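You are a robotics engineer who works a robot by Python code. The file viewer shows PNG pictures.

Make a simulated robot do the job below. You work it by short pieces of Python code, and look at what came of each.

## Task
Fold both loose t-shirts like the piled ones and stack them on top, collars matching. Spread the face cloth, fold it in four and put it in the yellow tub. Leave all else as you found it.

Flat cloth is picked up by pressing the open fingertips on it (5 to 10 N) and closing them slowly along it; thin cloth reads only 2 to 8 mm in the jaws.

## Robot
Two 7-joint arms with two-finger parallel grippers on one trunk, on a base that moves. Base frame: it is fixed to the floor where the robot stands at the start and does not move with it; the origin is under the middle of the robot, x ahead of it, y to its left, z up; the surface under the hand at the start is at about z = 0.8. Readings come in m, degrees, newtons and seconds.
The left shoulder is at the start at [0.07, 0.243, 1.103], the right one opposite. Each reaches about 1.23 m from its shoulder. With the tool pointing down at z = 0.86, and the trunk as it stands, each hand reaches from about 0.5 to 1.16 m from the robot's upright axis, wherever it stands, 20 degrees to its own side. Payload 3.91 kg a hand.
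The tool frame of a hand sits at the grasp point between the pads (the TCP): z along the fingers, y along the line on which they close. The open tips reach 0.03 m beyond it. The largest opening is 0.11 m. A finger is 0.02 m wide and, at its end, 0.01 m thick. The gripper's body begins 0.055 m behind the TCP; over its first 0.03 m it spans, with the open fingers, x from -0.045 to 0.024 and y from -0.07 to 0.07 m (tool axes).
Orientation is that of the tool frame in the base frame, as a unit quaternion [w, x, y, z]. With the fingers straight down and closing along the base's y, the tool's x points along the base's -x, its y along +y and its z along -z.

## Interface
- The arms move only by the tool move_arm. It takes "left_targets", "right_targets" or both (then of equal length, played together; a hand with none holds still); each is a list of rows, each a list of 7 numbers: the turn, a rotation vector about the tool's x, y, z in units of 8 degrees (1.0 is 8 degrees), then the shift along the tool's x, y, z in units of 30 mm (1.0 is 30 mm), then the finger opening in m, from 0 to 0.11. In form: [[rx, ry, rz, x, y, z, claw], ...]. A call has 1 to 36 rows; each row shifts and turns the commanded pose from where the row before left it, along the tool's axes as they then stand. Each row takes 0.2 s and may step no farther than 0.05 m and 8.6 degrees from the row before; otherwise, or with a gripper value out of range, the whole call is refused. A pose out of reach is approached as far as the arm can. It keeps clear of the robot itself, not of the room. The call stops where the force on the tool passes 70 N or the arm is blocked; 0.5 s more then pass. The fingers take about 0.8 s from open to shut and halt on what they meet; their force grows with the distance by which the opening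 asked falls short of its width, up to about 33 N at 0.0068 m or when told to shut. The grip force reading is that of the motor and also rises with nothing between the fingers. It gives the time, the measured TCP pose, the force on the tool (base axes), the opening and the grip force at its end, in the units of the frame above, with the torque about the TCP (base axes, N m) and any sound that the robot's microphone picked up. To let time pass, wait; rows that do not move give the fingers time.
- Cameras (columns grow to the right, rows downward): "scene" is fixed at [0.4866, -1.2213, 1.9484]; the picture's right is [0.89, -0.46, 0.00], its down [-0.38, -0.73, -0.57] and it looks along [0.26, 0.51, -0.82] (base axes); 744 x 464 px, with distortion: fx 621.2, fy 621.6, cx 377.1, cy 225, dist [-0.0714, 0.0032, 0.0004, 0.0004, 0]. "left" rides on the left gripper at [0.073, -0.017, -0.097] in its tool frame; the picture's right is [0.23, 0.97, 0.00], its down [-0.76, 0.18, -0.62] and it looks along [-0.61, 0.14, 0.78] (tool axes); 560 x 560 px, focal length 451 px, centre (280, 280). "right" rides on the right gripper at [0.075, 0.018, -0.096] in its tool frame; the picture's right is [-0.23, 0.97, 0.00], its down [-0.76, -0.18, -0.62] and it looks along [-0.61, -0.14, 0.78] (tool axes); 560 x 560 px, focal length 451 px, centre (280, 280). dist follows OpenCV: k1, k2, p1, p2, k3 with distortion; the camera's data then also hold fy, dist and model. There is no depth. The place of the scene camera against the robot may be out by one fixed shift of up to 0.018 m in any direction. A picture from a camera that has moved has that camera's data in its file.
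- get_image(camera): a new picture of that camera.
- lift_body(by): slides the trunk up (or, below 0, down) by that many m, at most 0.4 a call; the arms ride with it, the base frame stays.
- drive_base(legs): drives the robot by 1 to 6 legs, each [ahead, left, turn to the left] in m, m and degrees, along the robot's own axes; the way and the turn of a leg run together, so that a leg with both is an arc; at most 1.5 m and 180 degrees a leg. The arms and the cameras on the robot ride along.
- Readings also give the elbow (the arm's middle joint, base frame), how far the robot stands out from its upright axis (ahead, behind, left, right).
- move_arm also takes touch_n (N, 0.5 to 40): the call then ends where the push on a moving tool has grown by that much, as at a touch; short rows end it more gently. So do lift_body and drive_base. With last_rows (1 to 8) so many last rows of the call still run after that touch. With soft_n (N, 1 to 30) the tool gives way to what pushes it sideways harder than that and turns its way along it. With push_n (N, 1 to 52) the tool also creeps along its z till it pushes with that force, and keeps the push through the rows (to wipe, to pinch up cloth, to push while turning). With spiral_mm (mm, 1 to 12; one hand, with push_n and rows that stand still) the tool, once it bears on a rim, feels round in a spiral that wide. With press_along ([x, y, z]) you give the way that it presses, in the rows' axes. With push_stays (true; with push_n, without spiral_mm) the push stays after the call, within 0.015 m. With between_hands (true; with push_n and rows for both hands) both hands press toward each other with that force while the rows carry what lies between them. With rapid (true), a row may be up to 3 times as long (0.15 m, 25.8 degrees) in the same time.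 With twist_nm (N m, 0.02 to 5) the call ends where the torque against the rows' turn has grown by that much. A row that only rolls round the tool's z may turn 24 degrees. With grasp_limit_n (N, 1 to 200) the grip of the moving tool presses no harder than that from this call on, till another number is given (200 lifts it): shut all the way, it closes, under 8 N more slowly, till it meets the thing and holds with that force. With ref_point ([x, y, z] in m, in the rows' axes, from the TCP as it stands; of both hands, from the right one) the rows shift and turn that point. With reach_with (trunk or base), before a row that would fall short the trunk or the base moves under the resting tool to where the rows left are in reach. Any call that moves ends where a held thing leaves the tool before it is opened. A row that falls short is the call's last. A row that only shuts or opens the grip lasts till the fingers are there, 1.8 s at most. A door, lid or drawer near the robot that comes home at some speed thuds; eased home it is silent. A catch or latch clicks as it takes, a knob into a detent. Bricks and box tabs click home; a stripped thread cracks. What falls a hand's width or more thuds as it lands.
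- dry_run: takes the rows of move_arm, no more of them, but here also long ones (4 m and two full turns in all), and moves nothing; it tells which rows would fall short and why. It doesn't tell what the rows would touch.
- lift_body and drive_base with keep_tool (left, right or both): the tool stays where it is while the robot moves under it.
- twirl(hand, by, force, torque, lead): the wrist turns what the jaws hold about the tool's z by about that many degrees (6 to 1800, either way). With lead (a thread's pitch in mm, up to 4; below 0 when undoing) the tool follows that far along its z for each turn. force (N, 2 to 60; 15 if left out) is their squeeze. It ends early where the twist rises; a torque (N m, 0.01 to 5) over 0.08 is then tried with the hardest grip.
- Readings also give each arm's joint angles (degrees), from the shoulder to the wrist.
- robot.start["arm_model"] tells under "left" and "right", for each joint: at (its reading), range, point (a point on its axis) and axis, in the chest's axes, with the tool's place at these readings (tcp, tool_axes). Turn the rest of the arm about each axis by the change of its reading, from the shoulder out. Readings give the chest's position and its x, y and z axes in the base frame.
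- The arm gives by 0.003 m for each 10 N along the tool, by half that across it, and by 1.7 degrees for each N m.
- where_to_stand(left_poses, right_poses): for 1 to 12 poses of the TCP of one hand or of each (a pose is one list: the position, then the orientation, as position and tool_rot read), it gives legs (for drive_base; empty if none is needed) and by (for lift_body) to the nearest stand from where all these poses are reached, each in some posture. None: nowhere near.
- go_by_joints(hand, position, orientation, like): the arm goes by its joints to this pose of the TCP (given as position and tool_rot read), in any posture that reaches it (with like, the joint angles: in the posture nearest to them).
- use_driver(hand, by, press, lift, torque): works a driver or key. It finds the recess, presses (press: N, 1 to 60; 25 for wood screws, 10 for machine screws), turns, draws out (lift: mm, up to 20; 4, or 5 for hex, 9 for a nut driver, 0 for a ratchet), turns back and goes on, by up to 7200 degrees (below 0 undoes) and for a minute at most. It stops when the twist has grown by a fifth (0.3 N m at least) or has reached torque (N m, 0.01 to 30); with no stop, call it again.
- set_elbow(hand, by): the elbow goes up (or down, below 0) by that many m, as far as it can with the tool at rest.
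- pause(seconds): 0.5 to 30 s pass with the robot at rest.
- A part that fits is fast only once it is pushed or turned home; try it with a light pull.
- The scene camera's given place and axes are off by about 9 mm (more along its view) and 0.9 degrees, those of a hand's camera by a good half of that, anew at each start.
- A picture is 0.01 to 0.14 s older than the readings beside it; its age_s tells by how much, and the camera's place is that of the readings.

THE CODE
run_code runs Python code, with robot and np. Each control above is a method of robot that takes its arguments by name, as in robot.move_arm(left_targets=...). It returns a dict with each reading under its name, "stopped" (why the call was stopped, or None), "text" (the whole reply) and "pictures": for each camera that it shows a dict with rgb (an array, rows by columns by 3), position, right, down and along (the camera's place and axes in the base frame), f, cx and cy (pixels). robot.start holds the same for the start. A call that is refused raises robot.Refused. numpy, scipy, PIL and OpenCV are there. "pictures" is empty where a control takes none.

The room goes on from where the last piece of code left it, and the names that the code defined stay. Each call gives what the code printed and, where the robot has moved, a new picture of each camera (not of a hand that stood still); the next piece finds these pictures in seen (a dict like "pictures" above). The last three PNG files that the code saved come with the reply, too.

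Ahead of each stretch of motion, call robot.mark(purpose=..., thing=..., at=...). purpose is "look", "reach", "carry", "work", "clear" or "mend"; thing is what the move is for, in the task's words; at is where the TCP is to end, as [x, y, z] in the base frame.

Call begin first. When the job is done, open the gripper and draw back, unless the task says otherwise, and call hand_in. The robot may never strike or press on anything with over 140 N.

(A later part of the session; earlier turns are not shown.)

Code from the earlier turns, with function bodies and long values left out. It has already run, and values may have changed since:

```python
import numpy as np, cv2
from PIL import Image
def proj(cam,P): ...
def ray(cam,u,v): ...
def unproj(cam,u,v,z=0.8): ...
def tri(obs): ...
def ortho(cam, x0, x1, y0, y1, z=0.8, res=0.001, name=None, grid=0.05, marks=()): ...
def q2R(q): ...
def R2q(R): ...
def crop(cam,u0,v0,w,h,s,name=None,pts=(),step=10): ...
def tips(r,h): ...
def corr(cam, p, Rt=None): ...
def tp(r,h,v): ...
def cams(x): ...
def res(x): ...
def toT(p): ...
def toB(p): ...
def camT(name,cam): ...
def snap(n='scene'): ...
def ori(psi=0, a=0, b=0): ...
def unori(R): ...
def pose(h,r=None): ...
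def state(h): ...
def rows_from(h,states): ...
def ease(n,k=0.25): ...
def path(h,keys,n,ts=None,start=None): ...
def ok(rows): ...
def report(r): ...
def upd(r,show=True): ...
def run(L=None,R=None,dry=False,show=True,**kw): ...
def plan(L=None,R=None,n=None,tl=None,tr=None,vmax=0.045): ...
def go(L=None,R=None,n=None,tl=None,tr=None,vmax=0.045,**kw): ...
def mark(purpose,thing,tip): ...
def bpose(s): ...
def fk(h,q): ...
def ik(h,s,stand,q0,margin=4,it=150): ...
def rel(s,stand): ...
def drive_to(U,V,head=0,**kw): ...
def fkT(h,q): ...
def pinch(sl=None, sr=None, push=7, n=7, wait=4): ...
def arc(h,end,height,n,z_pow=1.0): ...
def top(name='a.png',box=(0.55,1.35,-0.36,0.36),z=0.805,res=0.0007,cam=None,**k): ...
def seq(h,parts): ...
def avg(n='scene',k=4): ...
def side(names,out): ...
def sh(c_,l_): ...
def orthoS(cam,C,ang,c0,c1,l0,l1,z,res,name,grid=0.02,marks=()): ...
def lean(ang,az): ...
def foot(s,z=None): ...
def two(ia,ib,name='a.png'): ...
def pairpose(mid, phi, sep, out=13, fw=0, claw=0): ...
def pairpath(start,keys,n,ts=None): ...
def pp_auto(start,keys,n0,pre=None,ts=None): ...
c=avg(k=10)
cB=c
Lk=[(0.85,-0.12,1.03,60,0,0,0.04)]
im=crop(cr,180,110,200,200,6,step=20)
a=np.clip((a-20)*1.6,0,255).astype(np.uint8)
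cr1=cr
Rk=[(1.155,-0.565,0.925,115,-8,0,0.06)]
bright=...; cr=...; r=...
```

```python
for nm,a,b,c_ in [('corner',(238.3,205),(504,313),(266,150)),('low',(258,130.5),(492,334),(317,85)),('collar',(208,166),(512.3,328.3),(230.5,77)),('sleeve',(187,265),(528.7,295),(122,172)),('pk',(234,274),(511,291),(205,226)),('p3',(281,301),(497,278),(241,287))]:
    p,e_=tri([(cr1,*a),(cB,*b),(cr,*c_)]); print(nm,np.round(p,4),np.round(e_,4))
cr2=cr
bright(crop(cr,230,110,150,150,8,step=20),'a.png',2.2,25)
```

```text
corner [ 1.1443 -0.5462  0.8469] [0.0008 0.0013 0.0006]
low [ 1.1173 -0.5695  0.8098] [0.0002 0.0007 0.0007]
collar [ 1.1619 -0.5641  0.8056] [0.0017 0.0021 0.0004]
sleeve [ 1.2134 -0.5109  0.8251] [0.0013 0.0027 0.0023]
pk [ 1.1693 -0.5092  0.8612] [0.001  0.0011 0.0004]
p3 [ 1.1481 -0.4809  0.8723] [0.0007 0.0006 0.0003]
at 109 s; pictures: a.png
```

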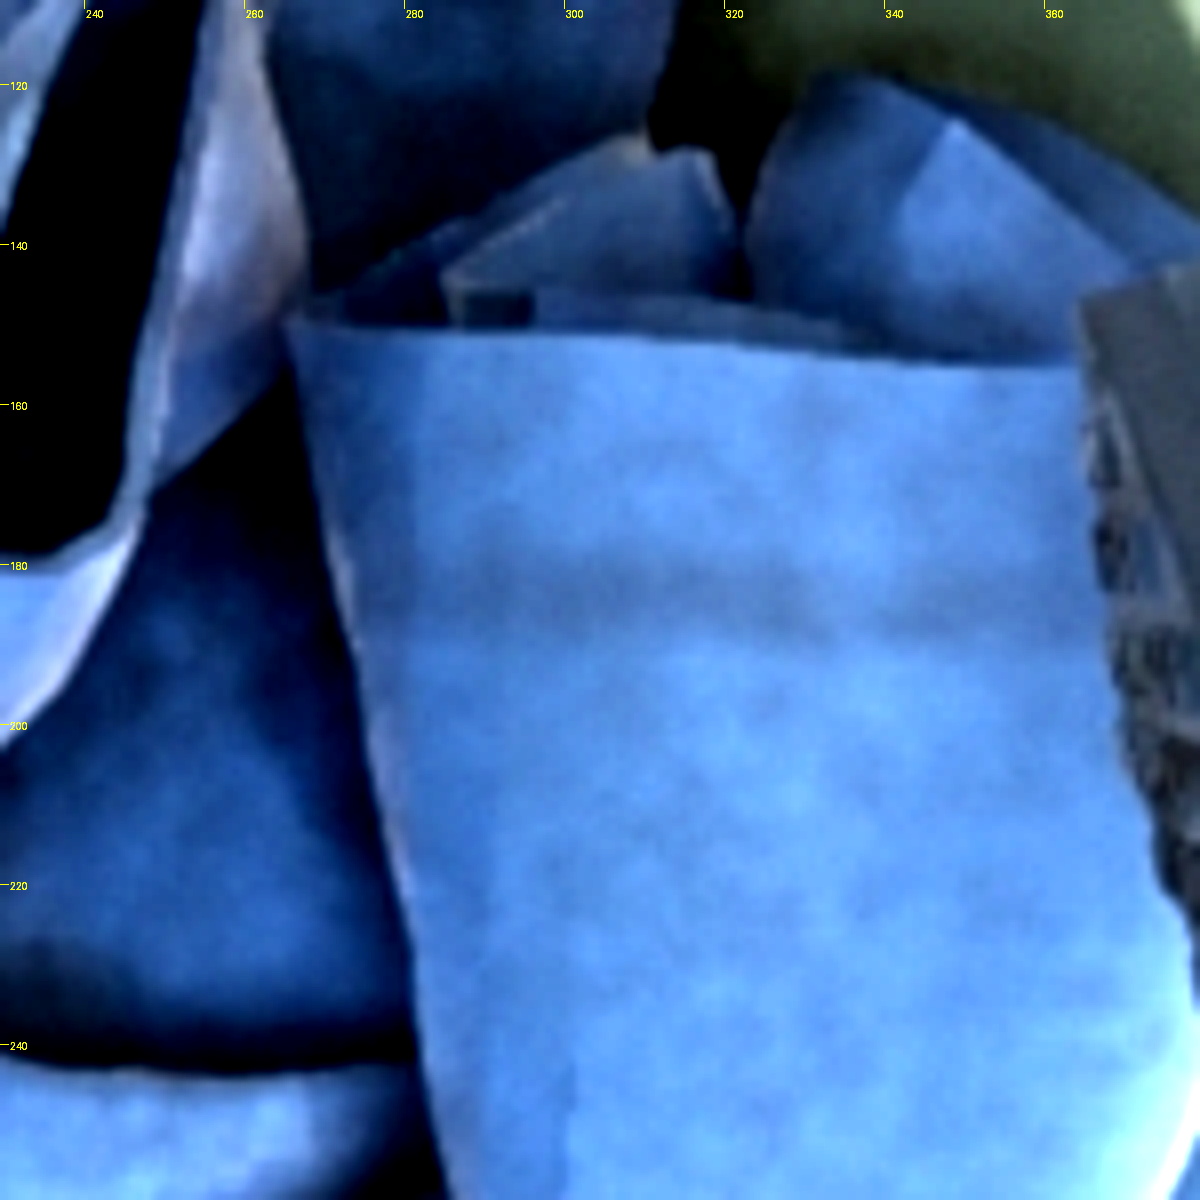

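```python
Rk=[(1.14,-0.575,0.90,50,0,25,0.045),(1.134,-0.555,0.873,0,0,45,0.04)]
r=go(R=Rk,dry=True)
if 'every row' in r['text']:
    mark('reach','blue t-shirt',Rk[-1]); r=go(R=Rk); cr=avg('right')
    G=(1.134,-0.526,0.844,0,0,45,0.04)
    bright(crop(cr,100,20,400,320,3.4,step=20,pts=np.vstack([proj(cr,foot(G)),proj(cr,[1.1443,-0.5462,0.8469])])),'a.png',1.3)
```

```text
every row is in reach
t 113.7 stopped: None
  left tip [ 0.8    -0.3651  0.9753] ori [ 90.   -0.  -12.9] open 0.018 grip 0.0 F [0.3, -0.3, 0.6] q [117.1, 4.5, -106.8, 102.9, -66.0, 58.5, -0.3] elb [0.75 0.16 1.34]
  right tip [ 1.1353 -0.5547  0.8732] ori [ 0.1 -0.1 44.8] open 0.0394 grip 0.0 F [0.1, -0.7, 0.2] q [93.3, 52.6, -104.8, 60.6, 143.5, -77.6, -1.6] elb [ 0.63 -0.74  1.11]
at 114 s; pictures: scene, right, a.png
```

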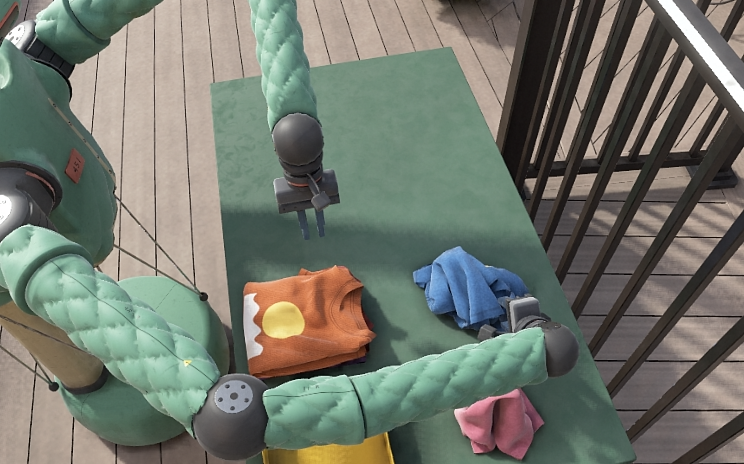

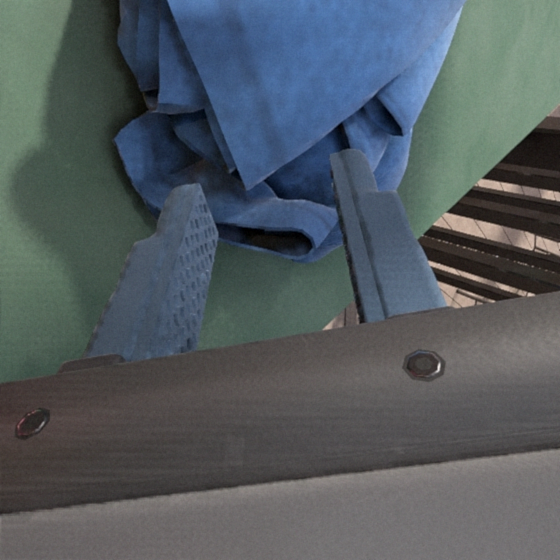

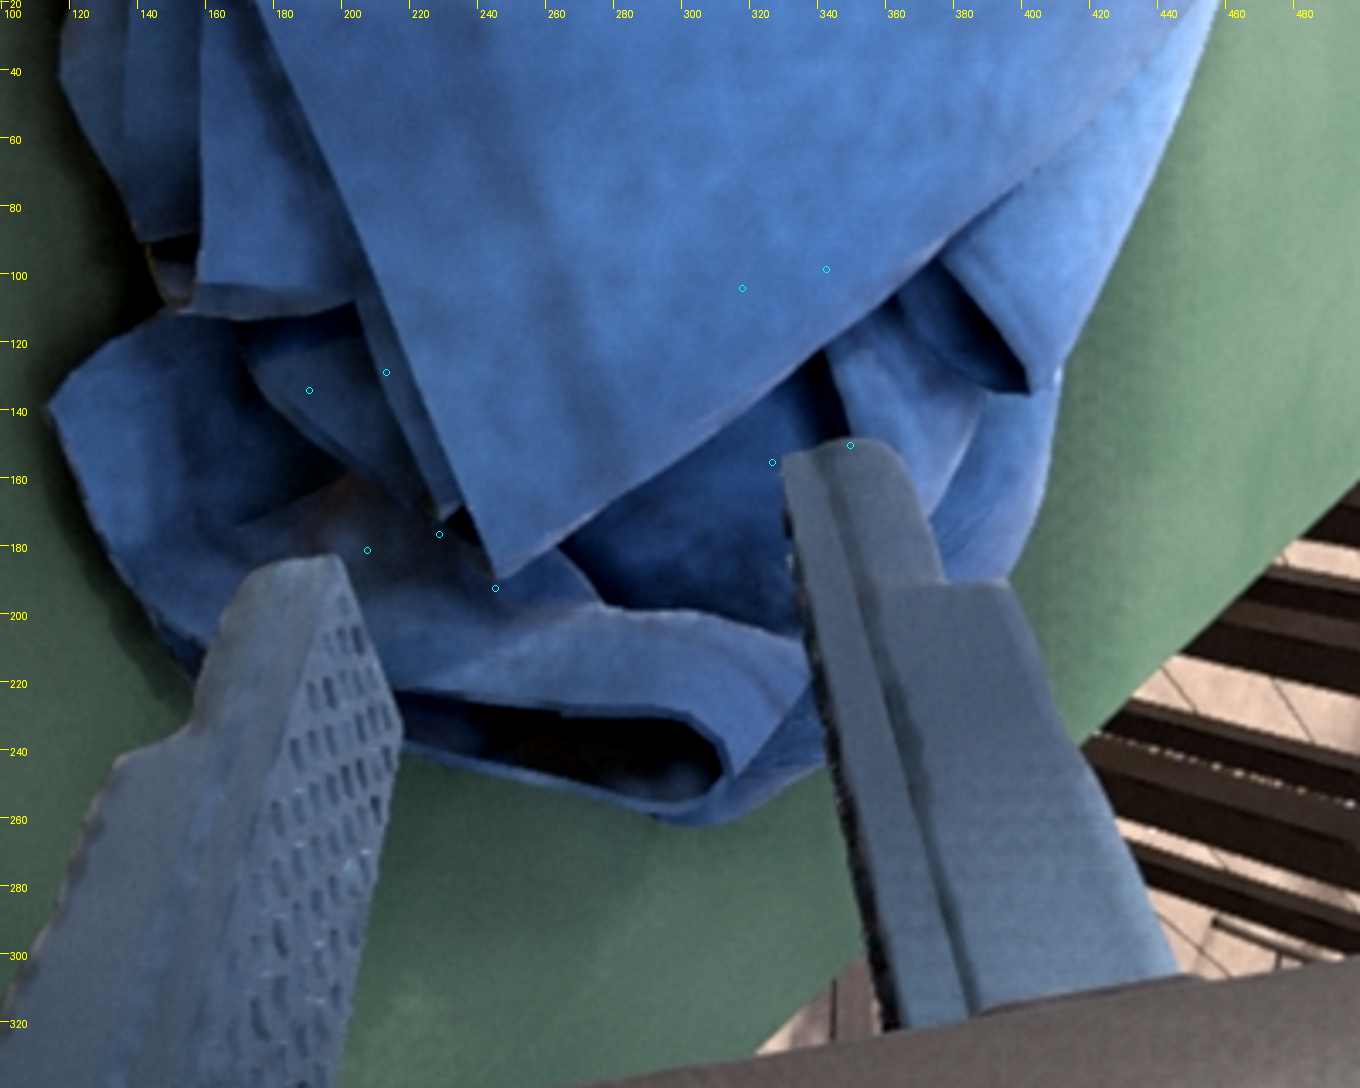

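```python
cr=avg('right',12); cr3=cr
bright(crop(cr,105,0,190,230,6,step=20),'a.png',2.0,20)
for nm,obs in [('inner',[(cr1,247,195),(cr2,286,145),(cr,228,172)]),('e1',[(cr1,278,149),(cr2,317,128),(cr,157,111)]),('e1b',[(cr1,278,149),(cr,157,111)]),('e2',[(cr1,284,143),(cr,140,90)]),('corner',[(cr1,238.3,205),(cr2,266,150),(cr,245,189.5)])]:
    p,e_=tri(obs); print(nm,np.round(p,4),np.round(e_,4))
c=avg(); ortho(c,0.58,0.95,-0.62,-0.3,z=0.858,res=0.0005,name='b.png');
```

```text
inner [ 1.135  -0.5489  0.8453] [0.0009 0.0003 0.0007]
e1 [ 1.1125 -0.551   0.8136] [0.003  0.0028 0.0014]
e1b [ 1.1065 -0.5635  0.8391] [0.0006 0.0006]
e2 [ 1.1038 -0.558   0.8209] [0.0005 0.0005]
corner [ 1.144  -0.5451  0.8458] [0.0002 0.     0.0002]
at 114 s; pictures: a.png, b.png
```

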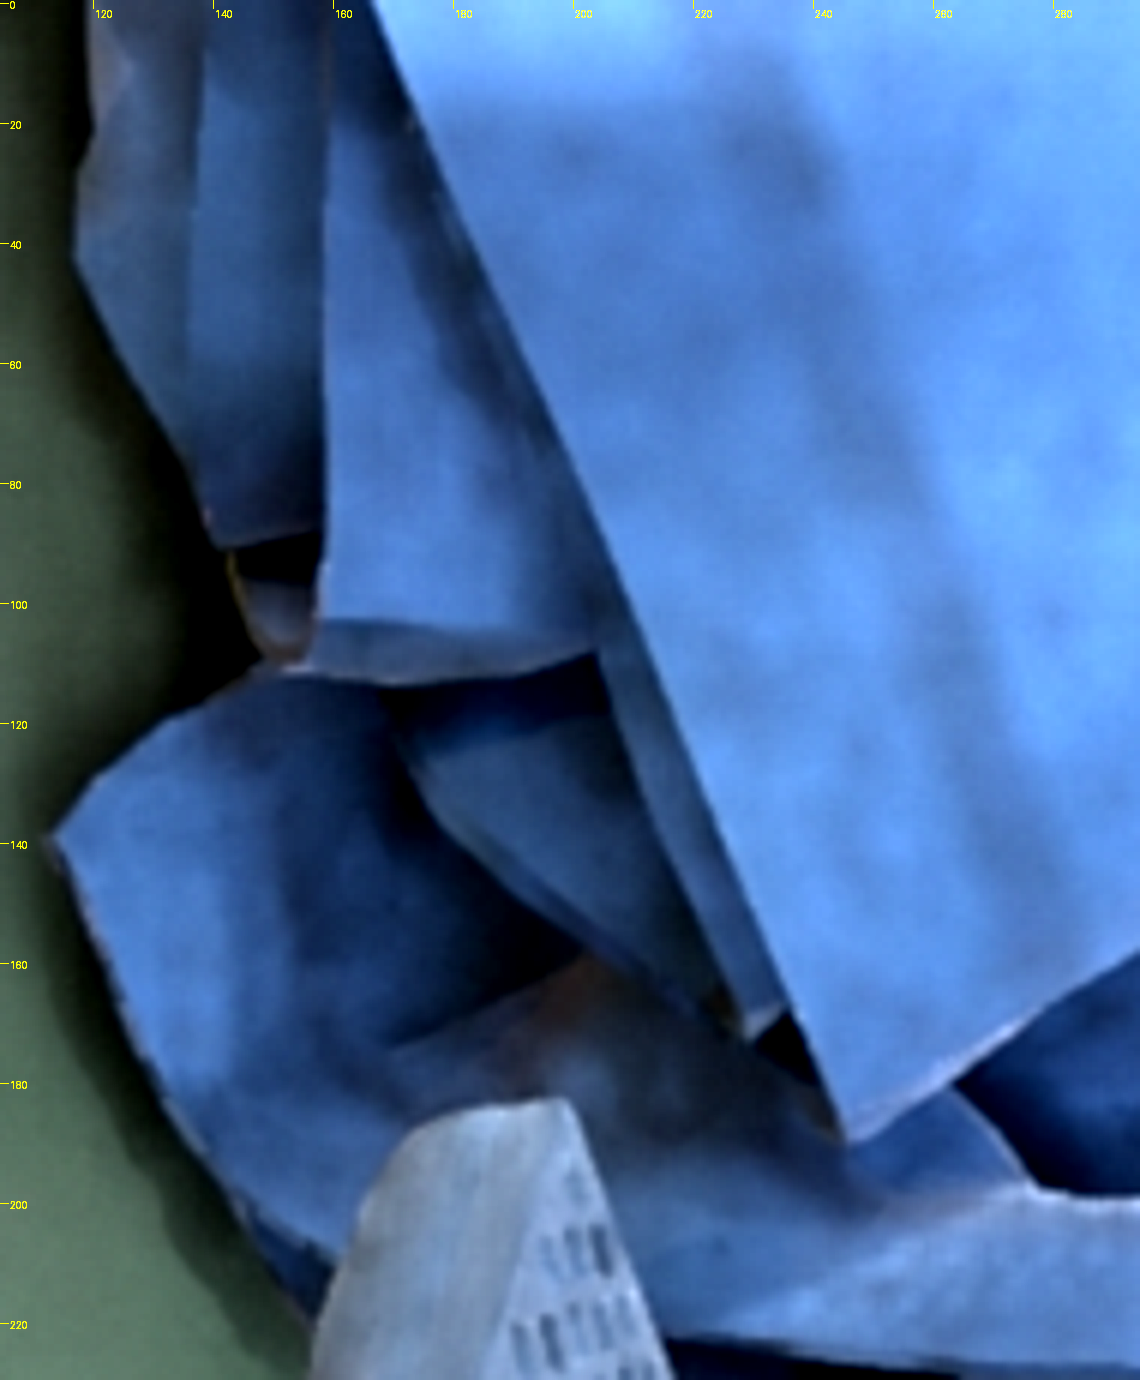

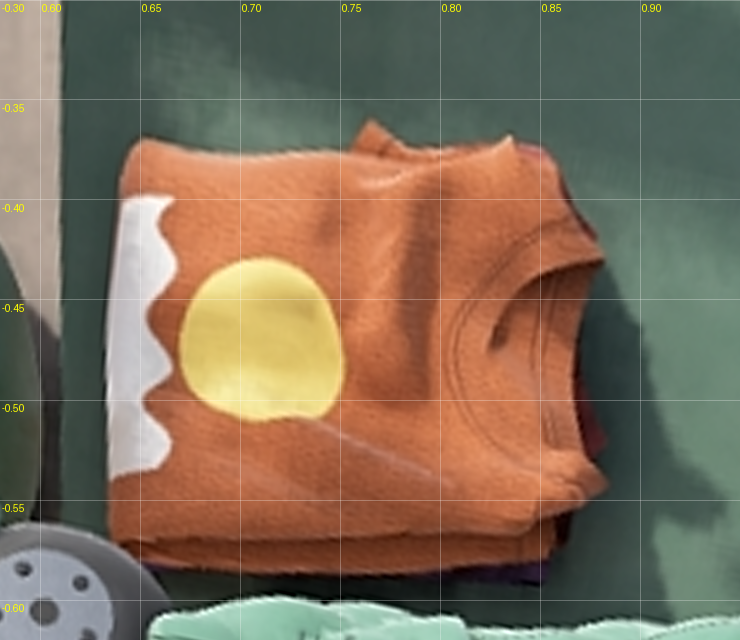

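```python
mark('reach','blue t-shirt',(1.134,-0.526,0.843))
pr=seq('right',[([(1.134,-0.527,0.843,0,0,45,0.04)],4),([(1.134,-0.527,0.843,0,0,45,0.0)],4)]); pr[-2:,6]=0
r=run(R=pr)
for P in [(0.95,-0.25,1.42),(1.0,-0.35,1.42),(0.95,-0.25,0.85),(0.95,-0.1,1.35)]: print(P,proj(c,P))
```

```text
t 117.3 stopped: None
  left tip [ 0.7998 -0.3648  0.975 ] ori [ 90.   -0.  -12.9] open 0.018 grip 0.0 F [0.2, -0.3, 0.7] q [117.0, 4.5, -106.8, 102.9, -66.0, 58.5, -0.3] elb [0.75 0.16 1.34]
  right tip [ 1.1331 -0.5273  0.8435] ori [ 0.2 -0.2 45.3] open 0.0027 grip 33.7 F [0.3, -0.2, 0.1] q [90.8, 52.2, -103.7, 62.8, 143.0, -74.4, -1.2] elb [ 0.64 -0.74  1.1 ]
(0.95, -0.25, 1.42) [[374.17860857 -15.02344853]]
(1.0, -0.35, 1.42) [[424.06142854  20.34209814]]
(0.95, -0.25, 0.85) [[376.86887024 212.77516114]]
(0.95, -0.1, 1.35) [[356.12213433 -28.01396435]]
at 117 s; pictures: scene, right
```

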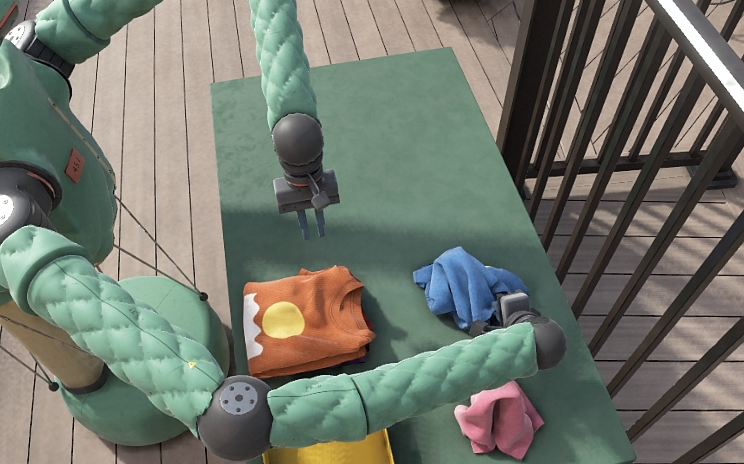

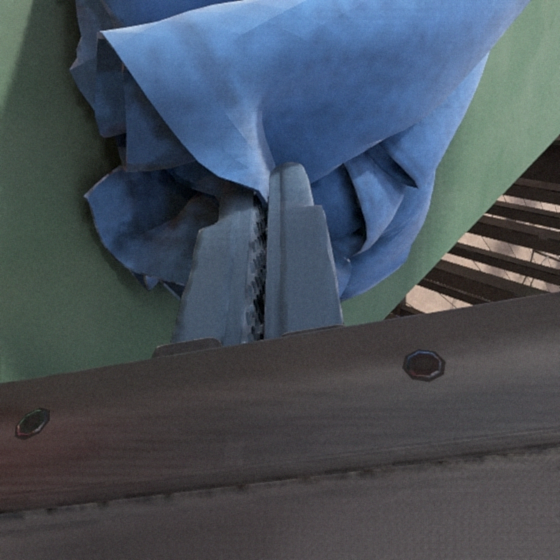

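```python
Rk=[(1.12,-0.50,0.95,0,5,35,0),(1.08,-0.42,1.22,10,30,20,0),(1.02,-0.27,1.40,20,50,10,0)]
Lk=[(0.82,-0.2,1.06,90,0,-25,0.04),(0.90,0.0,1.22,90,0,-55,0.05),(0.96,0.07,1.33,90,0,-80,0.06)]
pl,pr=plan(Lk,Rk,tl=[.25,.65,1],tr=[.2,.65,1],vmax=0.04); print(len(pl))
r=run(pl,pr,dry=True)
if 'every row' in r['text']:
    mark('carry','blue t-shirt',Rk[-1]); r=run(pl,pr)
```

```text
24
every row is in reach
t 123.3 stopped: None
  left tip [0.9581 0.0697 1.3312] ori [ 90.   -0.  -79.9] open 0.0598 grip 0.1 F [0.5, -0.2, 0.5] q [100.7, 54.5, -74.6, 96.6, -22.0, 55.9, -53.1] elb [0.6  0.57 1.18]
  right tip [ 1.0196 -0.2677  1.3985] ori [20.  50.2  9.8] open 0.0027 grip 33.0 F [0.5, -0.7, -0.5] q [139.6, 45.1, -106.4, 101.2, 90.3, -66.3, 40.0] elb [ 0.55 -0.69  1.4 ]
at 123 s; pictures: scene, right, left
```

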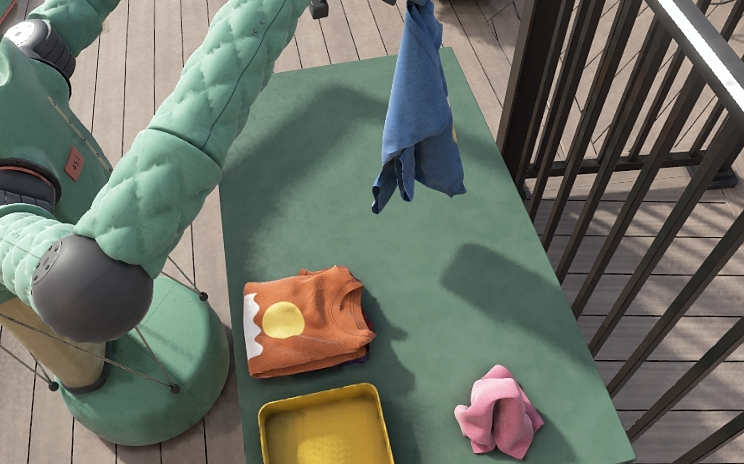

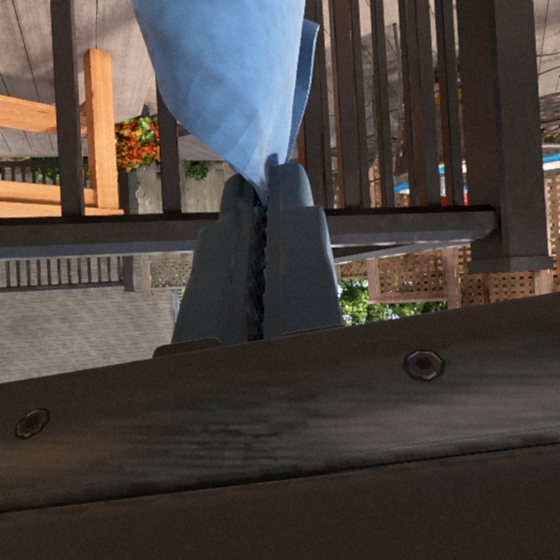

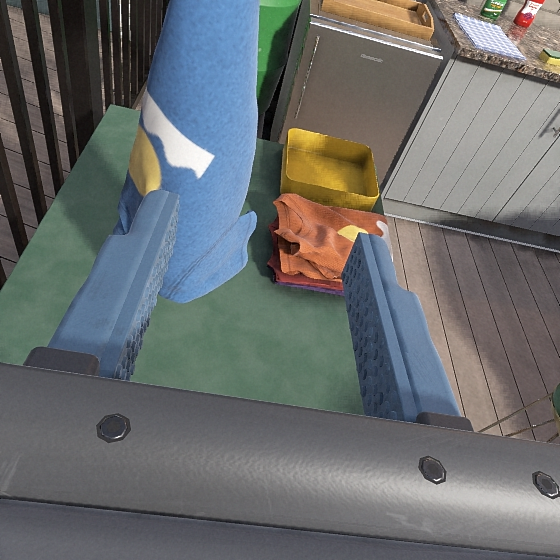

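```python
c=avg(k=10);cl=avg('left',6);cr=avg('right',6)
bright(crop(c,350,0,130,225,6,step=20),'a.png',1.6,10)
two(crop(cl,100,0,200,320,3.5,step=20),crop(cr,110,0,250,240,3.5,step=20),'b.png')
```

```text
at 126 s; pictures: a.png, b.png
```

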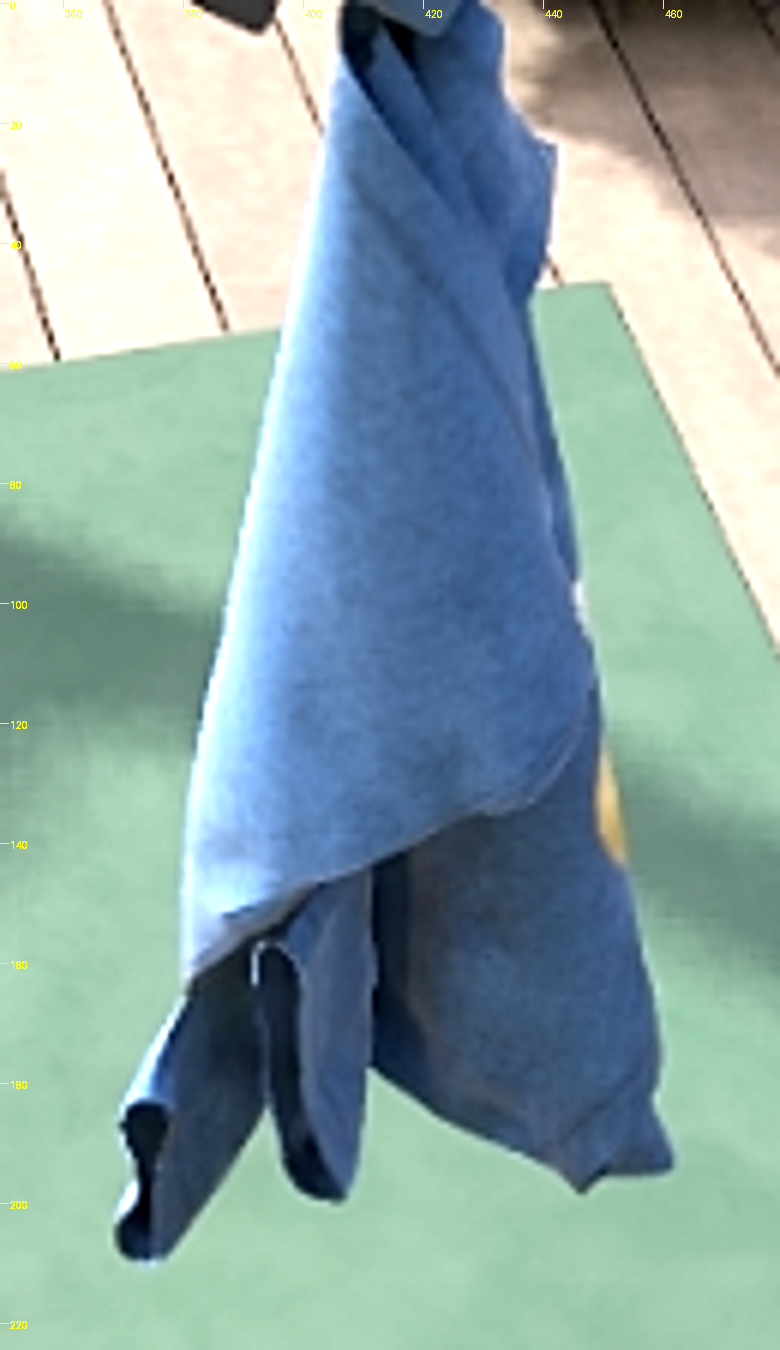

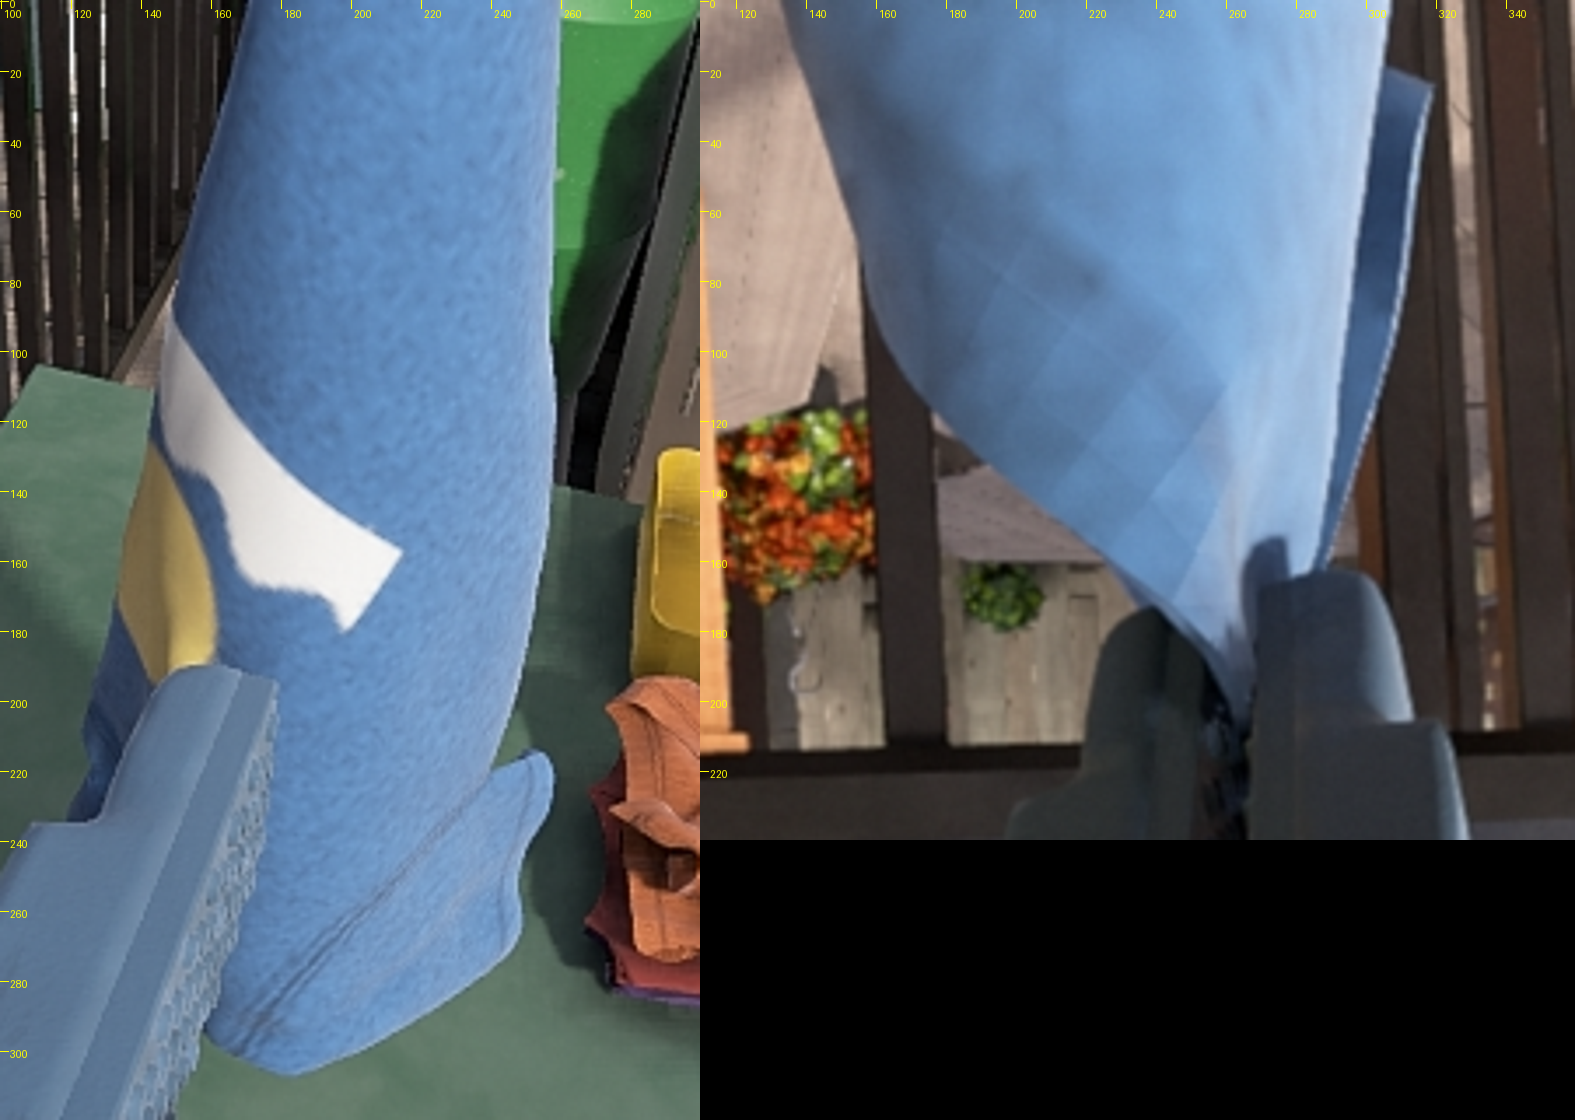

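```python
print('A',tri([(c,441.5,24),(cr,319,24)]))
print('sleeve',tri([(c,372,184),(cl,253,214)]),tri([(c,372,208),(cl,247,268)]))
print('tip in scene',proj(c,state('right')[:3]))
for z in(1.05,1.1,1.15,1.2,1.25):
    P=unproj(c,442,128,z); print(z,np.round(P,3),np.round(np.linalg.norm(P-state('right')[:3]),3),np.round(proj(cl,P)))
bright(crop(c,385,0,80,150,9,step=10),'a.png',2.0,25)
```

```text
A (array([ 1.06594295, -0.23539083,  1.31834346]), [0.0017575860218005791, 0.0017575860218006743])
sleeve (array([ 0.93371953, -0.30385427,  1.0202594 ]), [0.004022304737408889, 0.004022304737409063]) (array([ 0.92966687, -0.28965155,  0.92453668]), [0.0016734325669138259, 0.001673432566914025])
tip in scene [[421.6578591   -1.89882779]]
1.05 [ 1.094 -0.216  1.05 ] 0.36 [[121. 217.]]
1.1 [ 1.077 -0.262  1.1  ] 0.304 [[146. 163.]]
1.15 [ 1.06  -0.308  1.15 ] 0.255 [[171. 107.]]
1.2 [ 1.042 -0.354  1.2  ] 0.218 [[196.  51.]]
1.25 [ 1.025 -0.401  1.25 ] 0.199 [[222.  -5.]]
at 126 s; pictures: a.png
```

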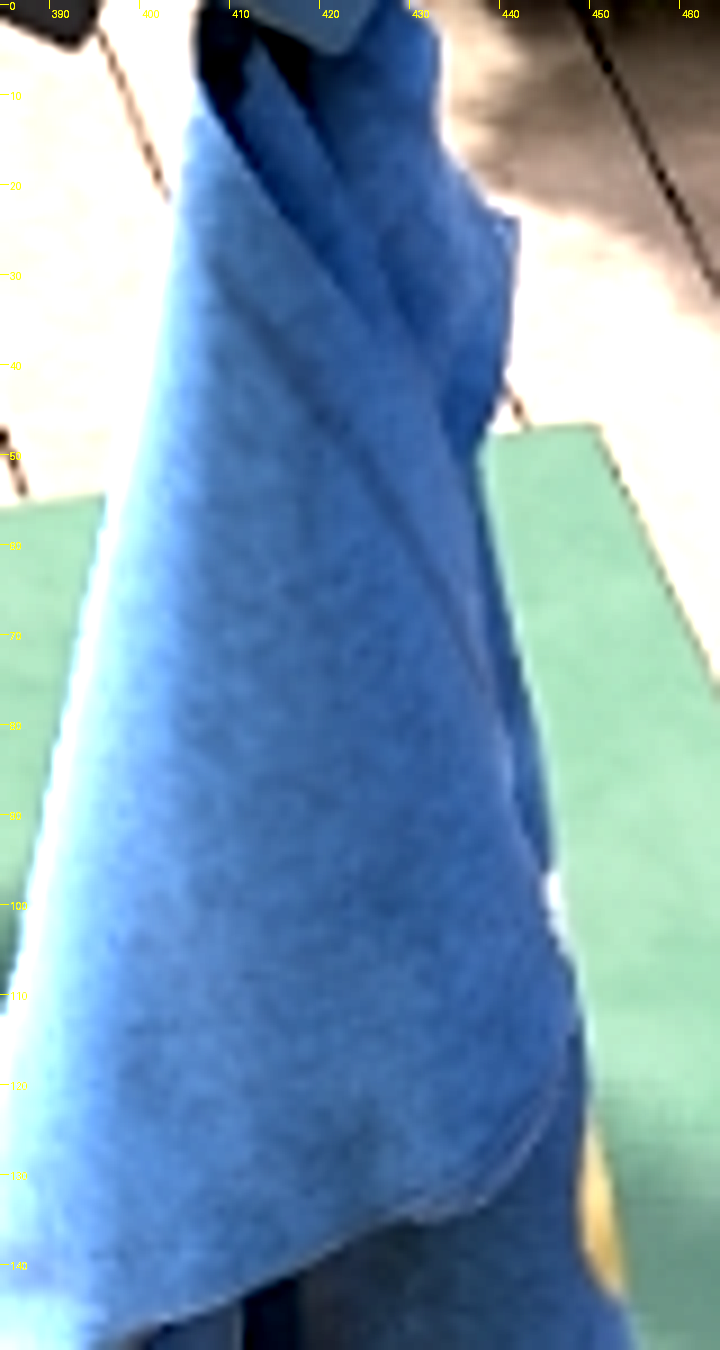

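```python
Lk=[(1.06,-0.09,1.33,90,0,-88,0.07)]
r=go(Lk,dry=True)
if 'every row' in r['text']:
    mark('reach','blue t-shirt',Lk[-1]); r=go(Lk); cl0=cl; cl=avg('left',6); bright(crop(cl,120,0,320,380,3.2,step=20,pts=proj(cl,[1.066,-0.235,1.318])),'a.png',1.2,5)
```

```text
every row is in reach
t 127.4 stopped: None
  left tip [ 1.0605 -0.0898  1.3302] ori [ 90.3   0.4 -87.9] open 0.069 grip 0.2 F [0.1, 0.1, 0.0] q [96.7, 36.7, -73.8, 84.3, -20.8, 46.6, -58.8] elb [0.71 0.45 1.17]
  right tip [ 1.0194 -0.267   1.3987] ori [20.  50.3  9.7] open 0.0027 grip 32.9 F [-0.1, -0.7, -0.5] q [139.7, 45.0, -106.4, 101.3, 90.2, -66.4, 40.2] elb [ 0.55 -0.69  1.41]
at 128 s; pictures: scene, left, a.png
```

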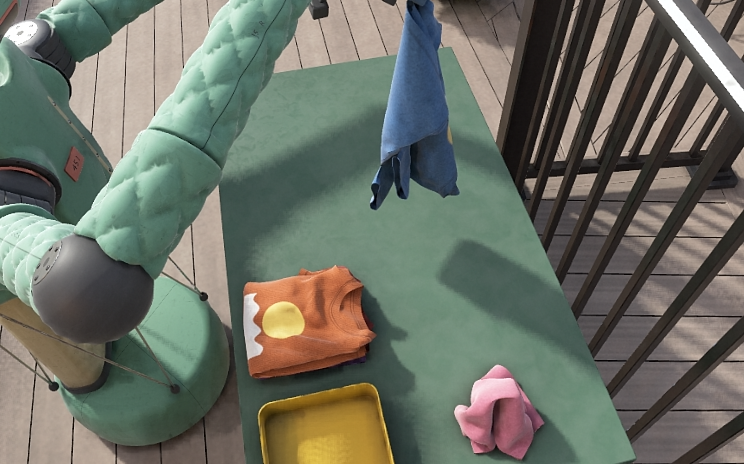

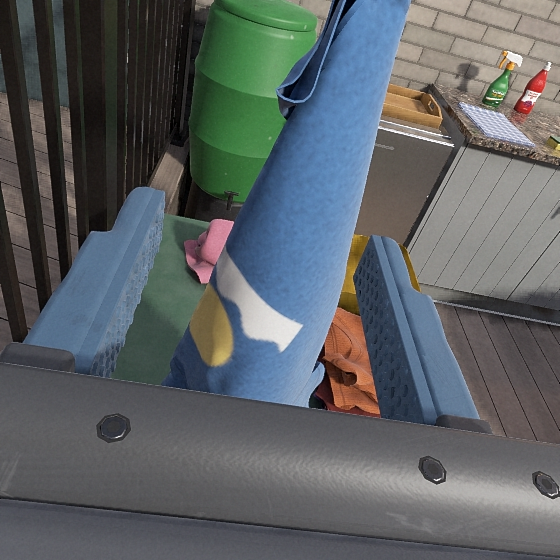

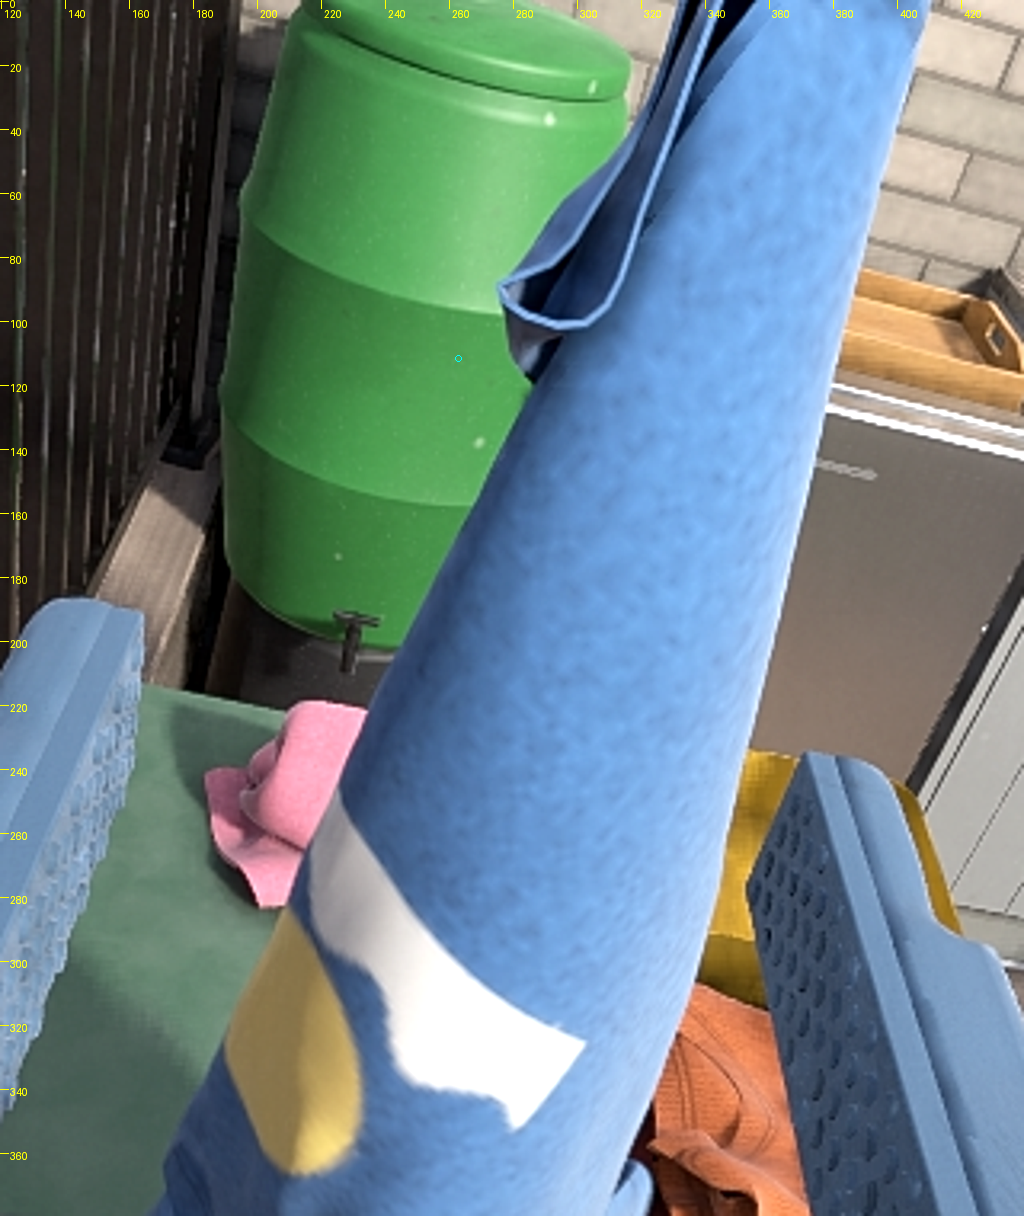

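```python
cl=avg('left',8);c=avg(k=8);cr=avg('right',6)
a=crop(cl,260,0,110,135,8,step=10); a=Image.fromarray(np.clip((np.array(a).astype(float)-10)*1.7,0,255).astype(np.uint8))
b=crop(c,385,0,80,150,7,step=10); b=Image.fromarray(np.clip((np.array(b).astype(float)-25)*2.0,0,255).astype(np.uint8))
two(a,b,'a.png'); bright(crop(cr,130,0,220,230,4,step=20),'b.png',1.3,20)
print(tri([(c,441.5,24),(cl,276,89)]))
```

```text
(array([ 1.06187629, -0.24659386,  1.3290827 ]), [0.00042642941573271825, 0.00042642941573208974])
at 128 s; pictures: a.png, b.png
```

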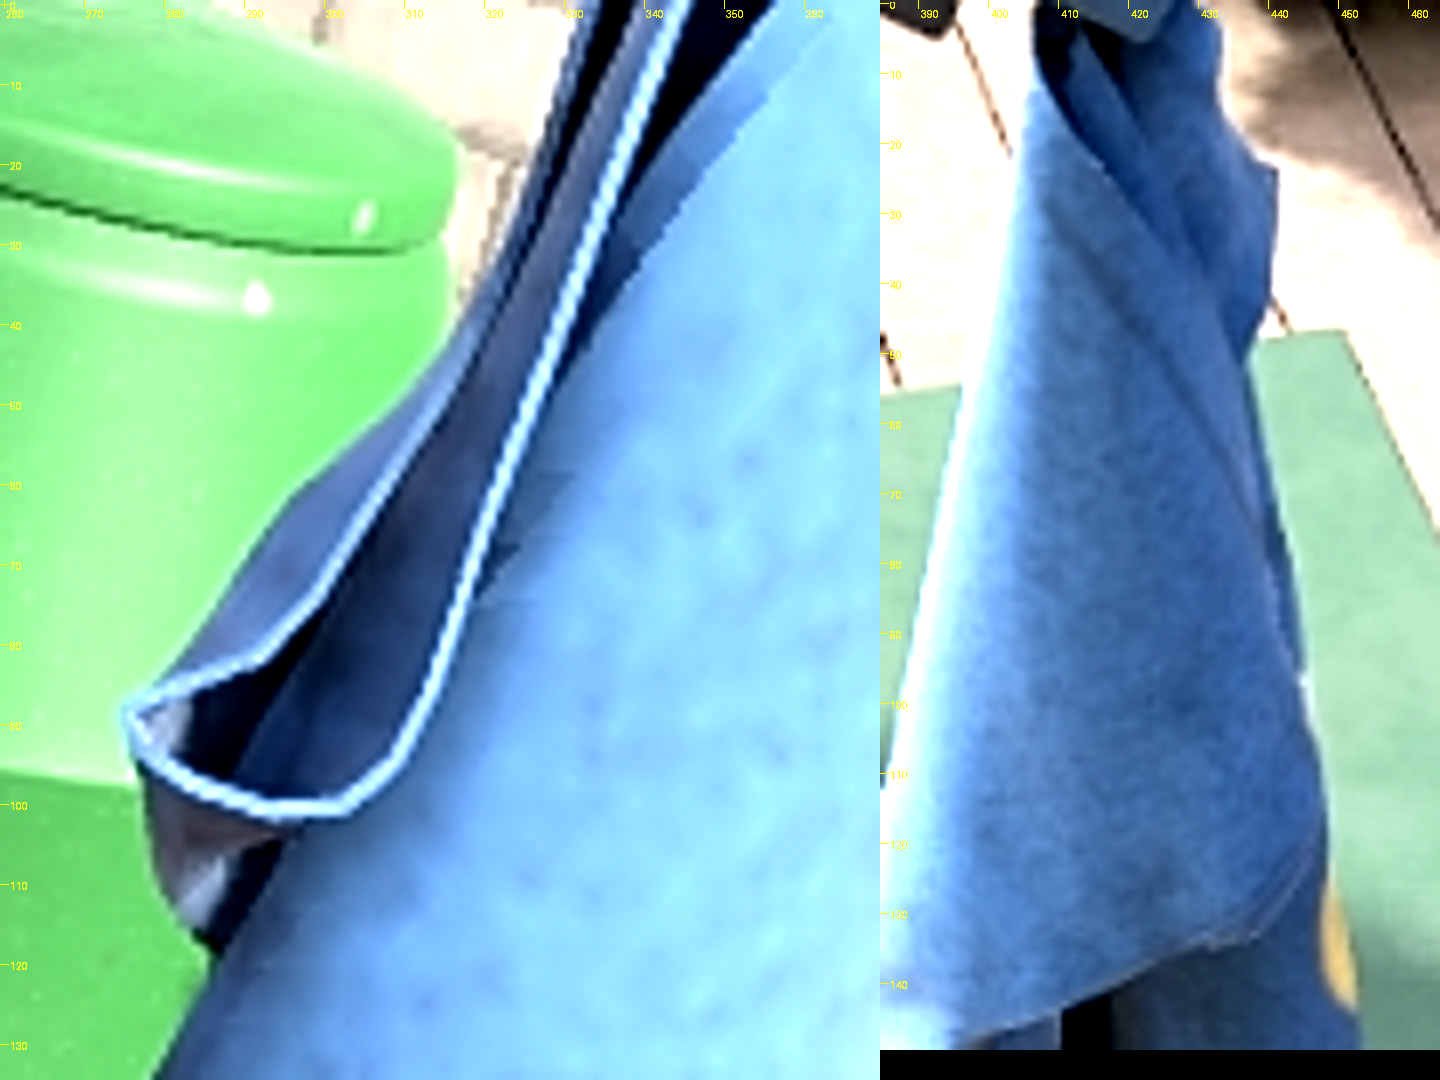

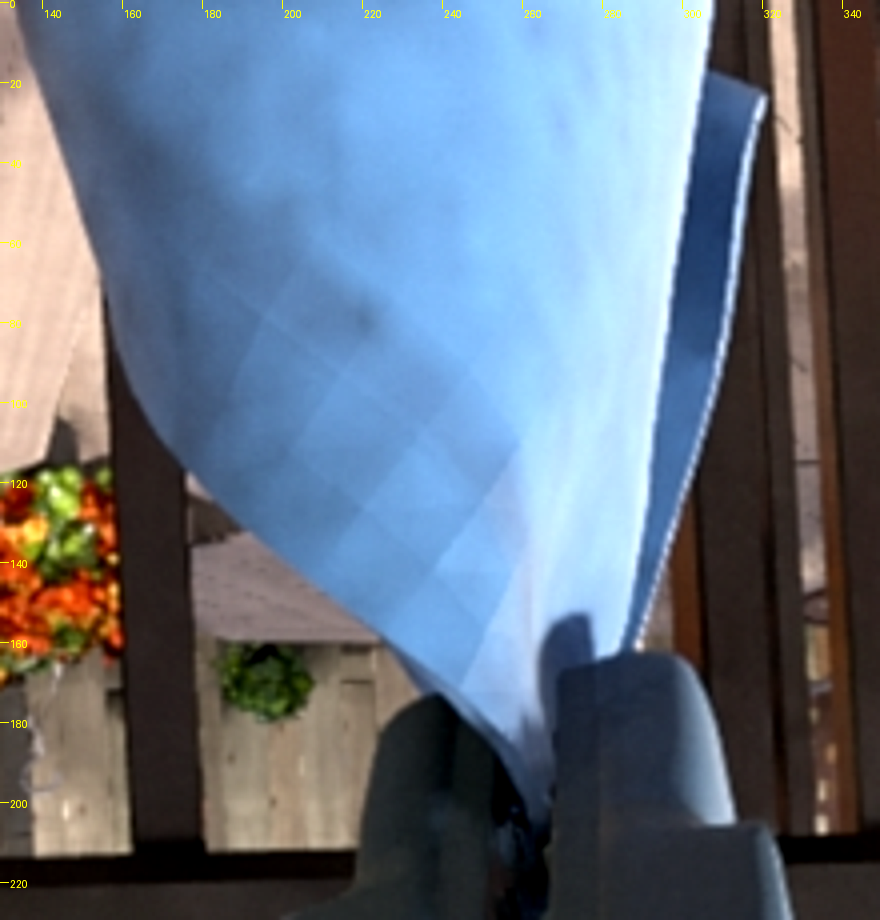

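```python
print('loop',tri([(cr,320.5,22),(cl,306,98)]))
print('seam',tri([(c,439,46),(cl,284,116)]))
w1=tri([(cl0,214.5,157),(cl,302,325)]);w2=tri([(cl0,198,180),(cl,280,353)]);print(w1,w2)
g=state('right')[:3]; print(np.linalg.norm(w1[0]-g),np.linalg.norm(w2[0]-g),np.linalg.norm(w1[0]-w2[0]))
print('hem pt',tri([(cr,309,95),(cl,337,20)]), 'cone edge',[np.round(unproj(cl,330,100,z),3) for z in(1.32,1.33)])
print(cl['position'],c['position'])
```

```text
loop (array([ 1.04277038, -0.24192217,  1.32951849]), [6.633779028270138e-05, 6.633779028296747e-05])
seam (array([ 1.05179105, -0.27130644,  1.30522832]), [0.0009579664387497958, 0.0009579664387502776])
(array([ 0.99733221, -0.22808062,  1.15166333]), [0.00011555879346708767, 0.00011555879346689709]) (array([ 1.01051827, -0.2141358 ,  1.1279888 ]), [0.00028644553860692894, 0.00028644553860678696])
0.2510491179919206 0.27595972149117176 0.030476442201398193
hem pt (array([ 1.03357862, -0.25188984,  1.36689362]), [0.005759992116537785, 0.005759992116538243]) cone edge [array([ 1.022, -0.28 ,  1.32 ]), array([ 1.027, -0.248,  1.33 ])]
[1.07542261 0.03825417 1.41866097] [ 0.78033059 -1.05589663  1.95858278]
at 128 s; pictures: none, as the robot has not moved
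```

```python
ap=np.array([np.cos(np.radians(245)),np.sin(np.radians(245))]); Ac=np.array([1.057,-0.246])
def gA(dep,claw): return list(Ac+dep*ap)+[1.328,65]+lean(87,245)+[claw]
Lk=[gA(-0.06,0.04),gA(-0.012,0.036)]
r=go(Lk,dry=True)
if 'every row' in r['text']:
    mark('reach','blue t-shirt',gA(0.02,0)); r=go(Lk); cl=avg('left',4); bright(crop(cl,170,40,240,280,4,step=20,pts=proj(cl,foot(gA(0.02,0.036)))),'a.png',1.3,5)
```

```text
every row is in reach
t 130.3 stopped: None
  left tip [ 1.0616 -0.2356  1.3282] ori [ 64.2 -37.5 -78.6] open 0.035 grip 0.0 F [0.3, -0.1, 0.6] q [96.1, 15.5, -70.9, 61.4, -15.4, 72.7, -67.3] elb [0.79 0.26 1.17]
  right tip [ 1.0198 -0.268   1.3985] ori [20.  50.2  9.8] open 0.0027 grip 32.6 F [0.4, -0.9, -0.2] q [139.7, 44.8, -106.3, 101.2, 90.3, -66.5, 40.2] elb [ 0.55 -0.69  1.41]
at 130 s; pictures: scene, left, a.png
```

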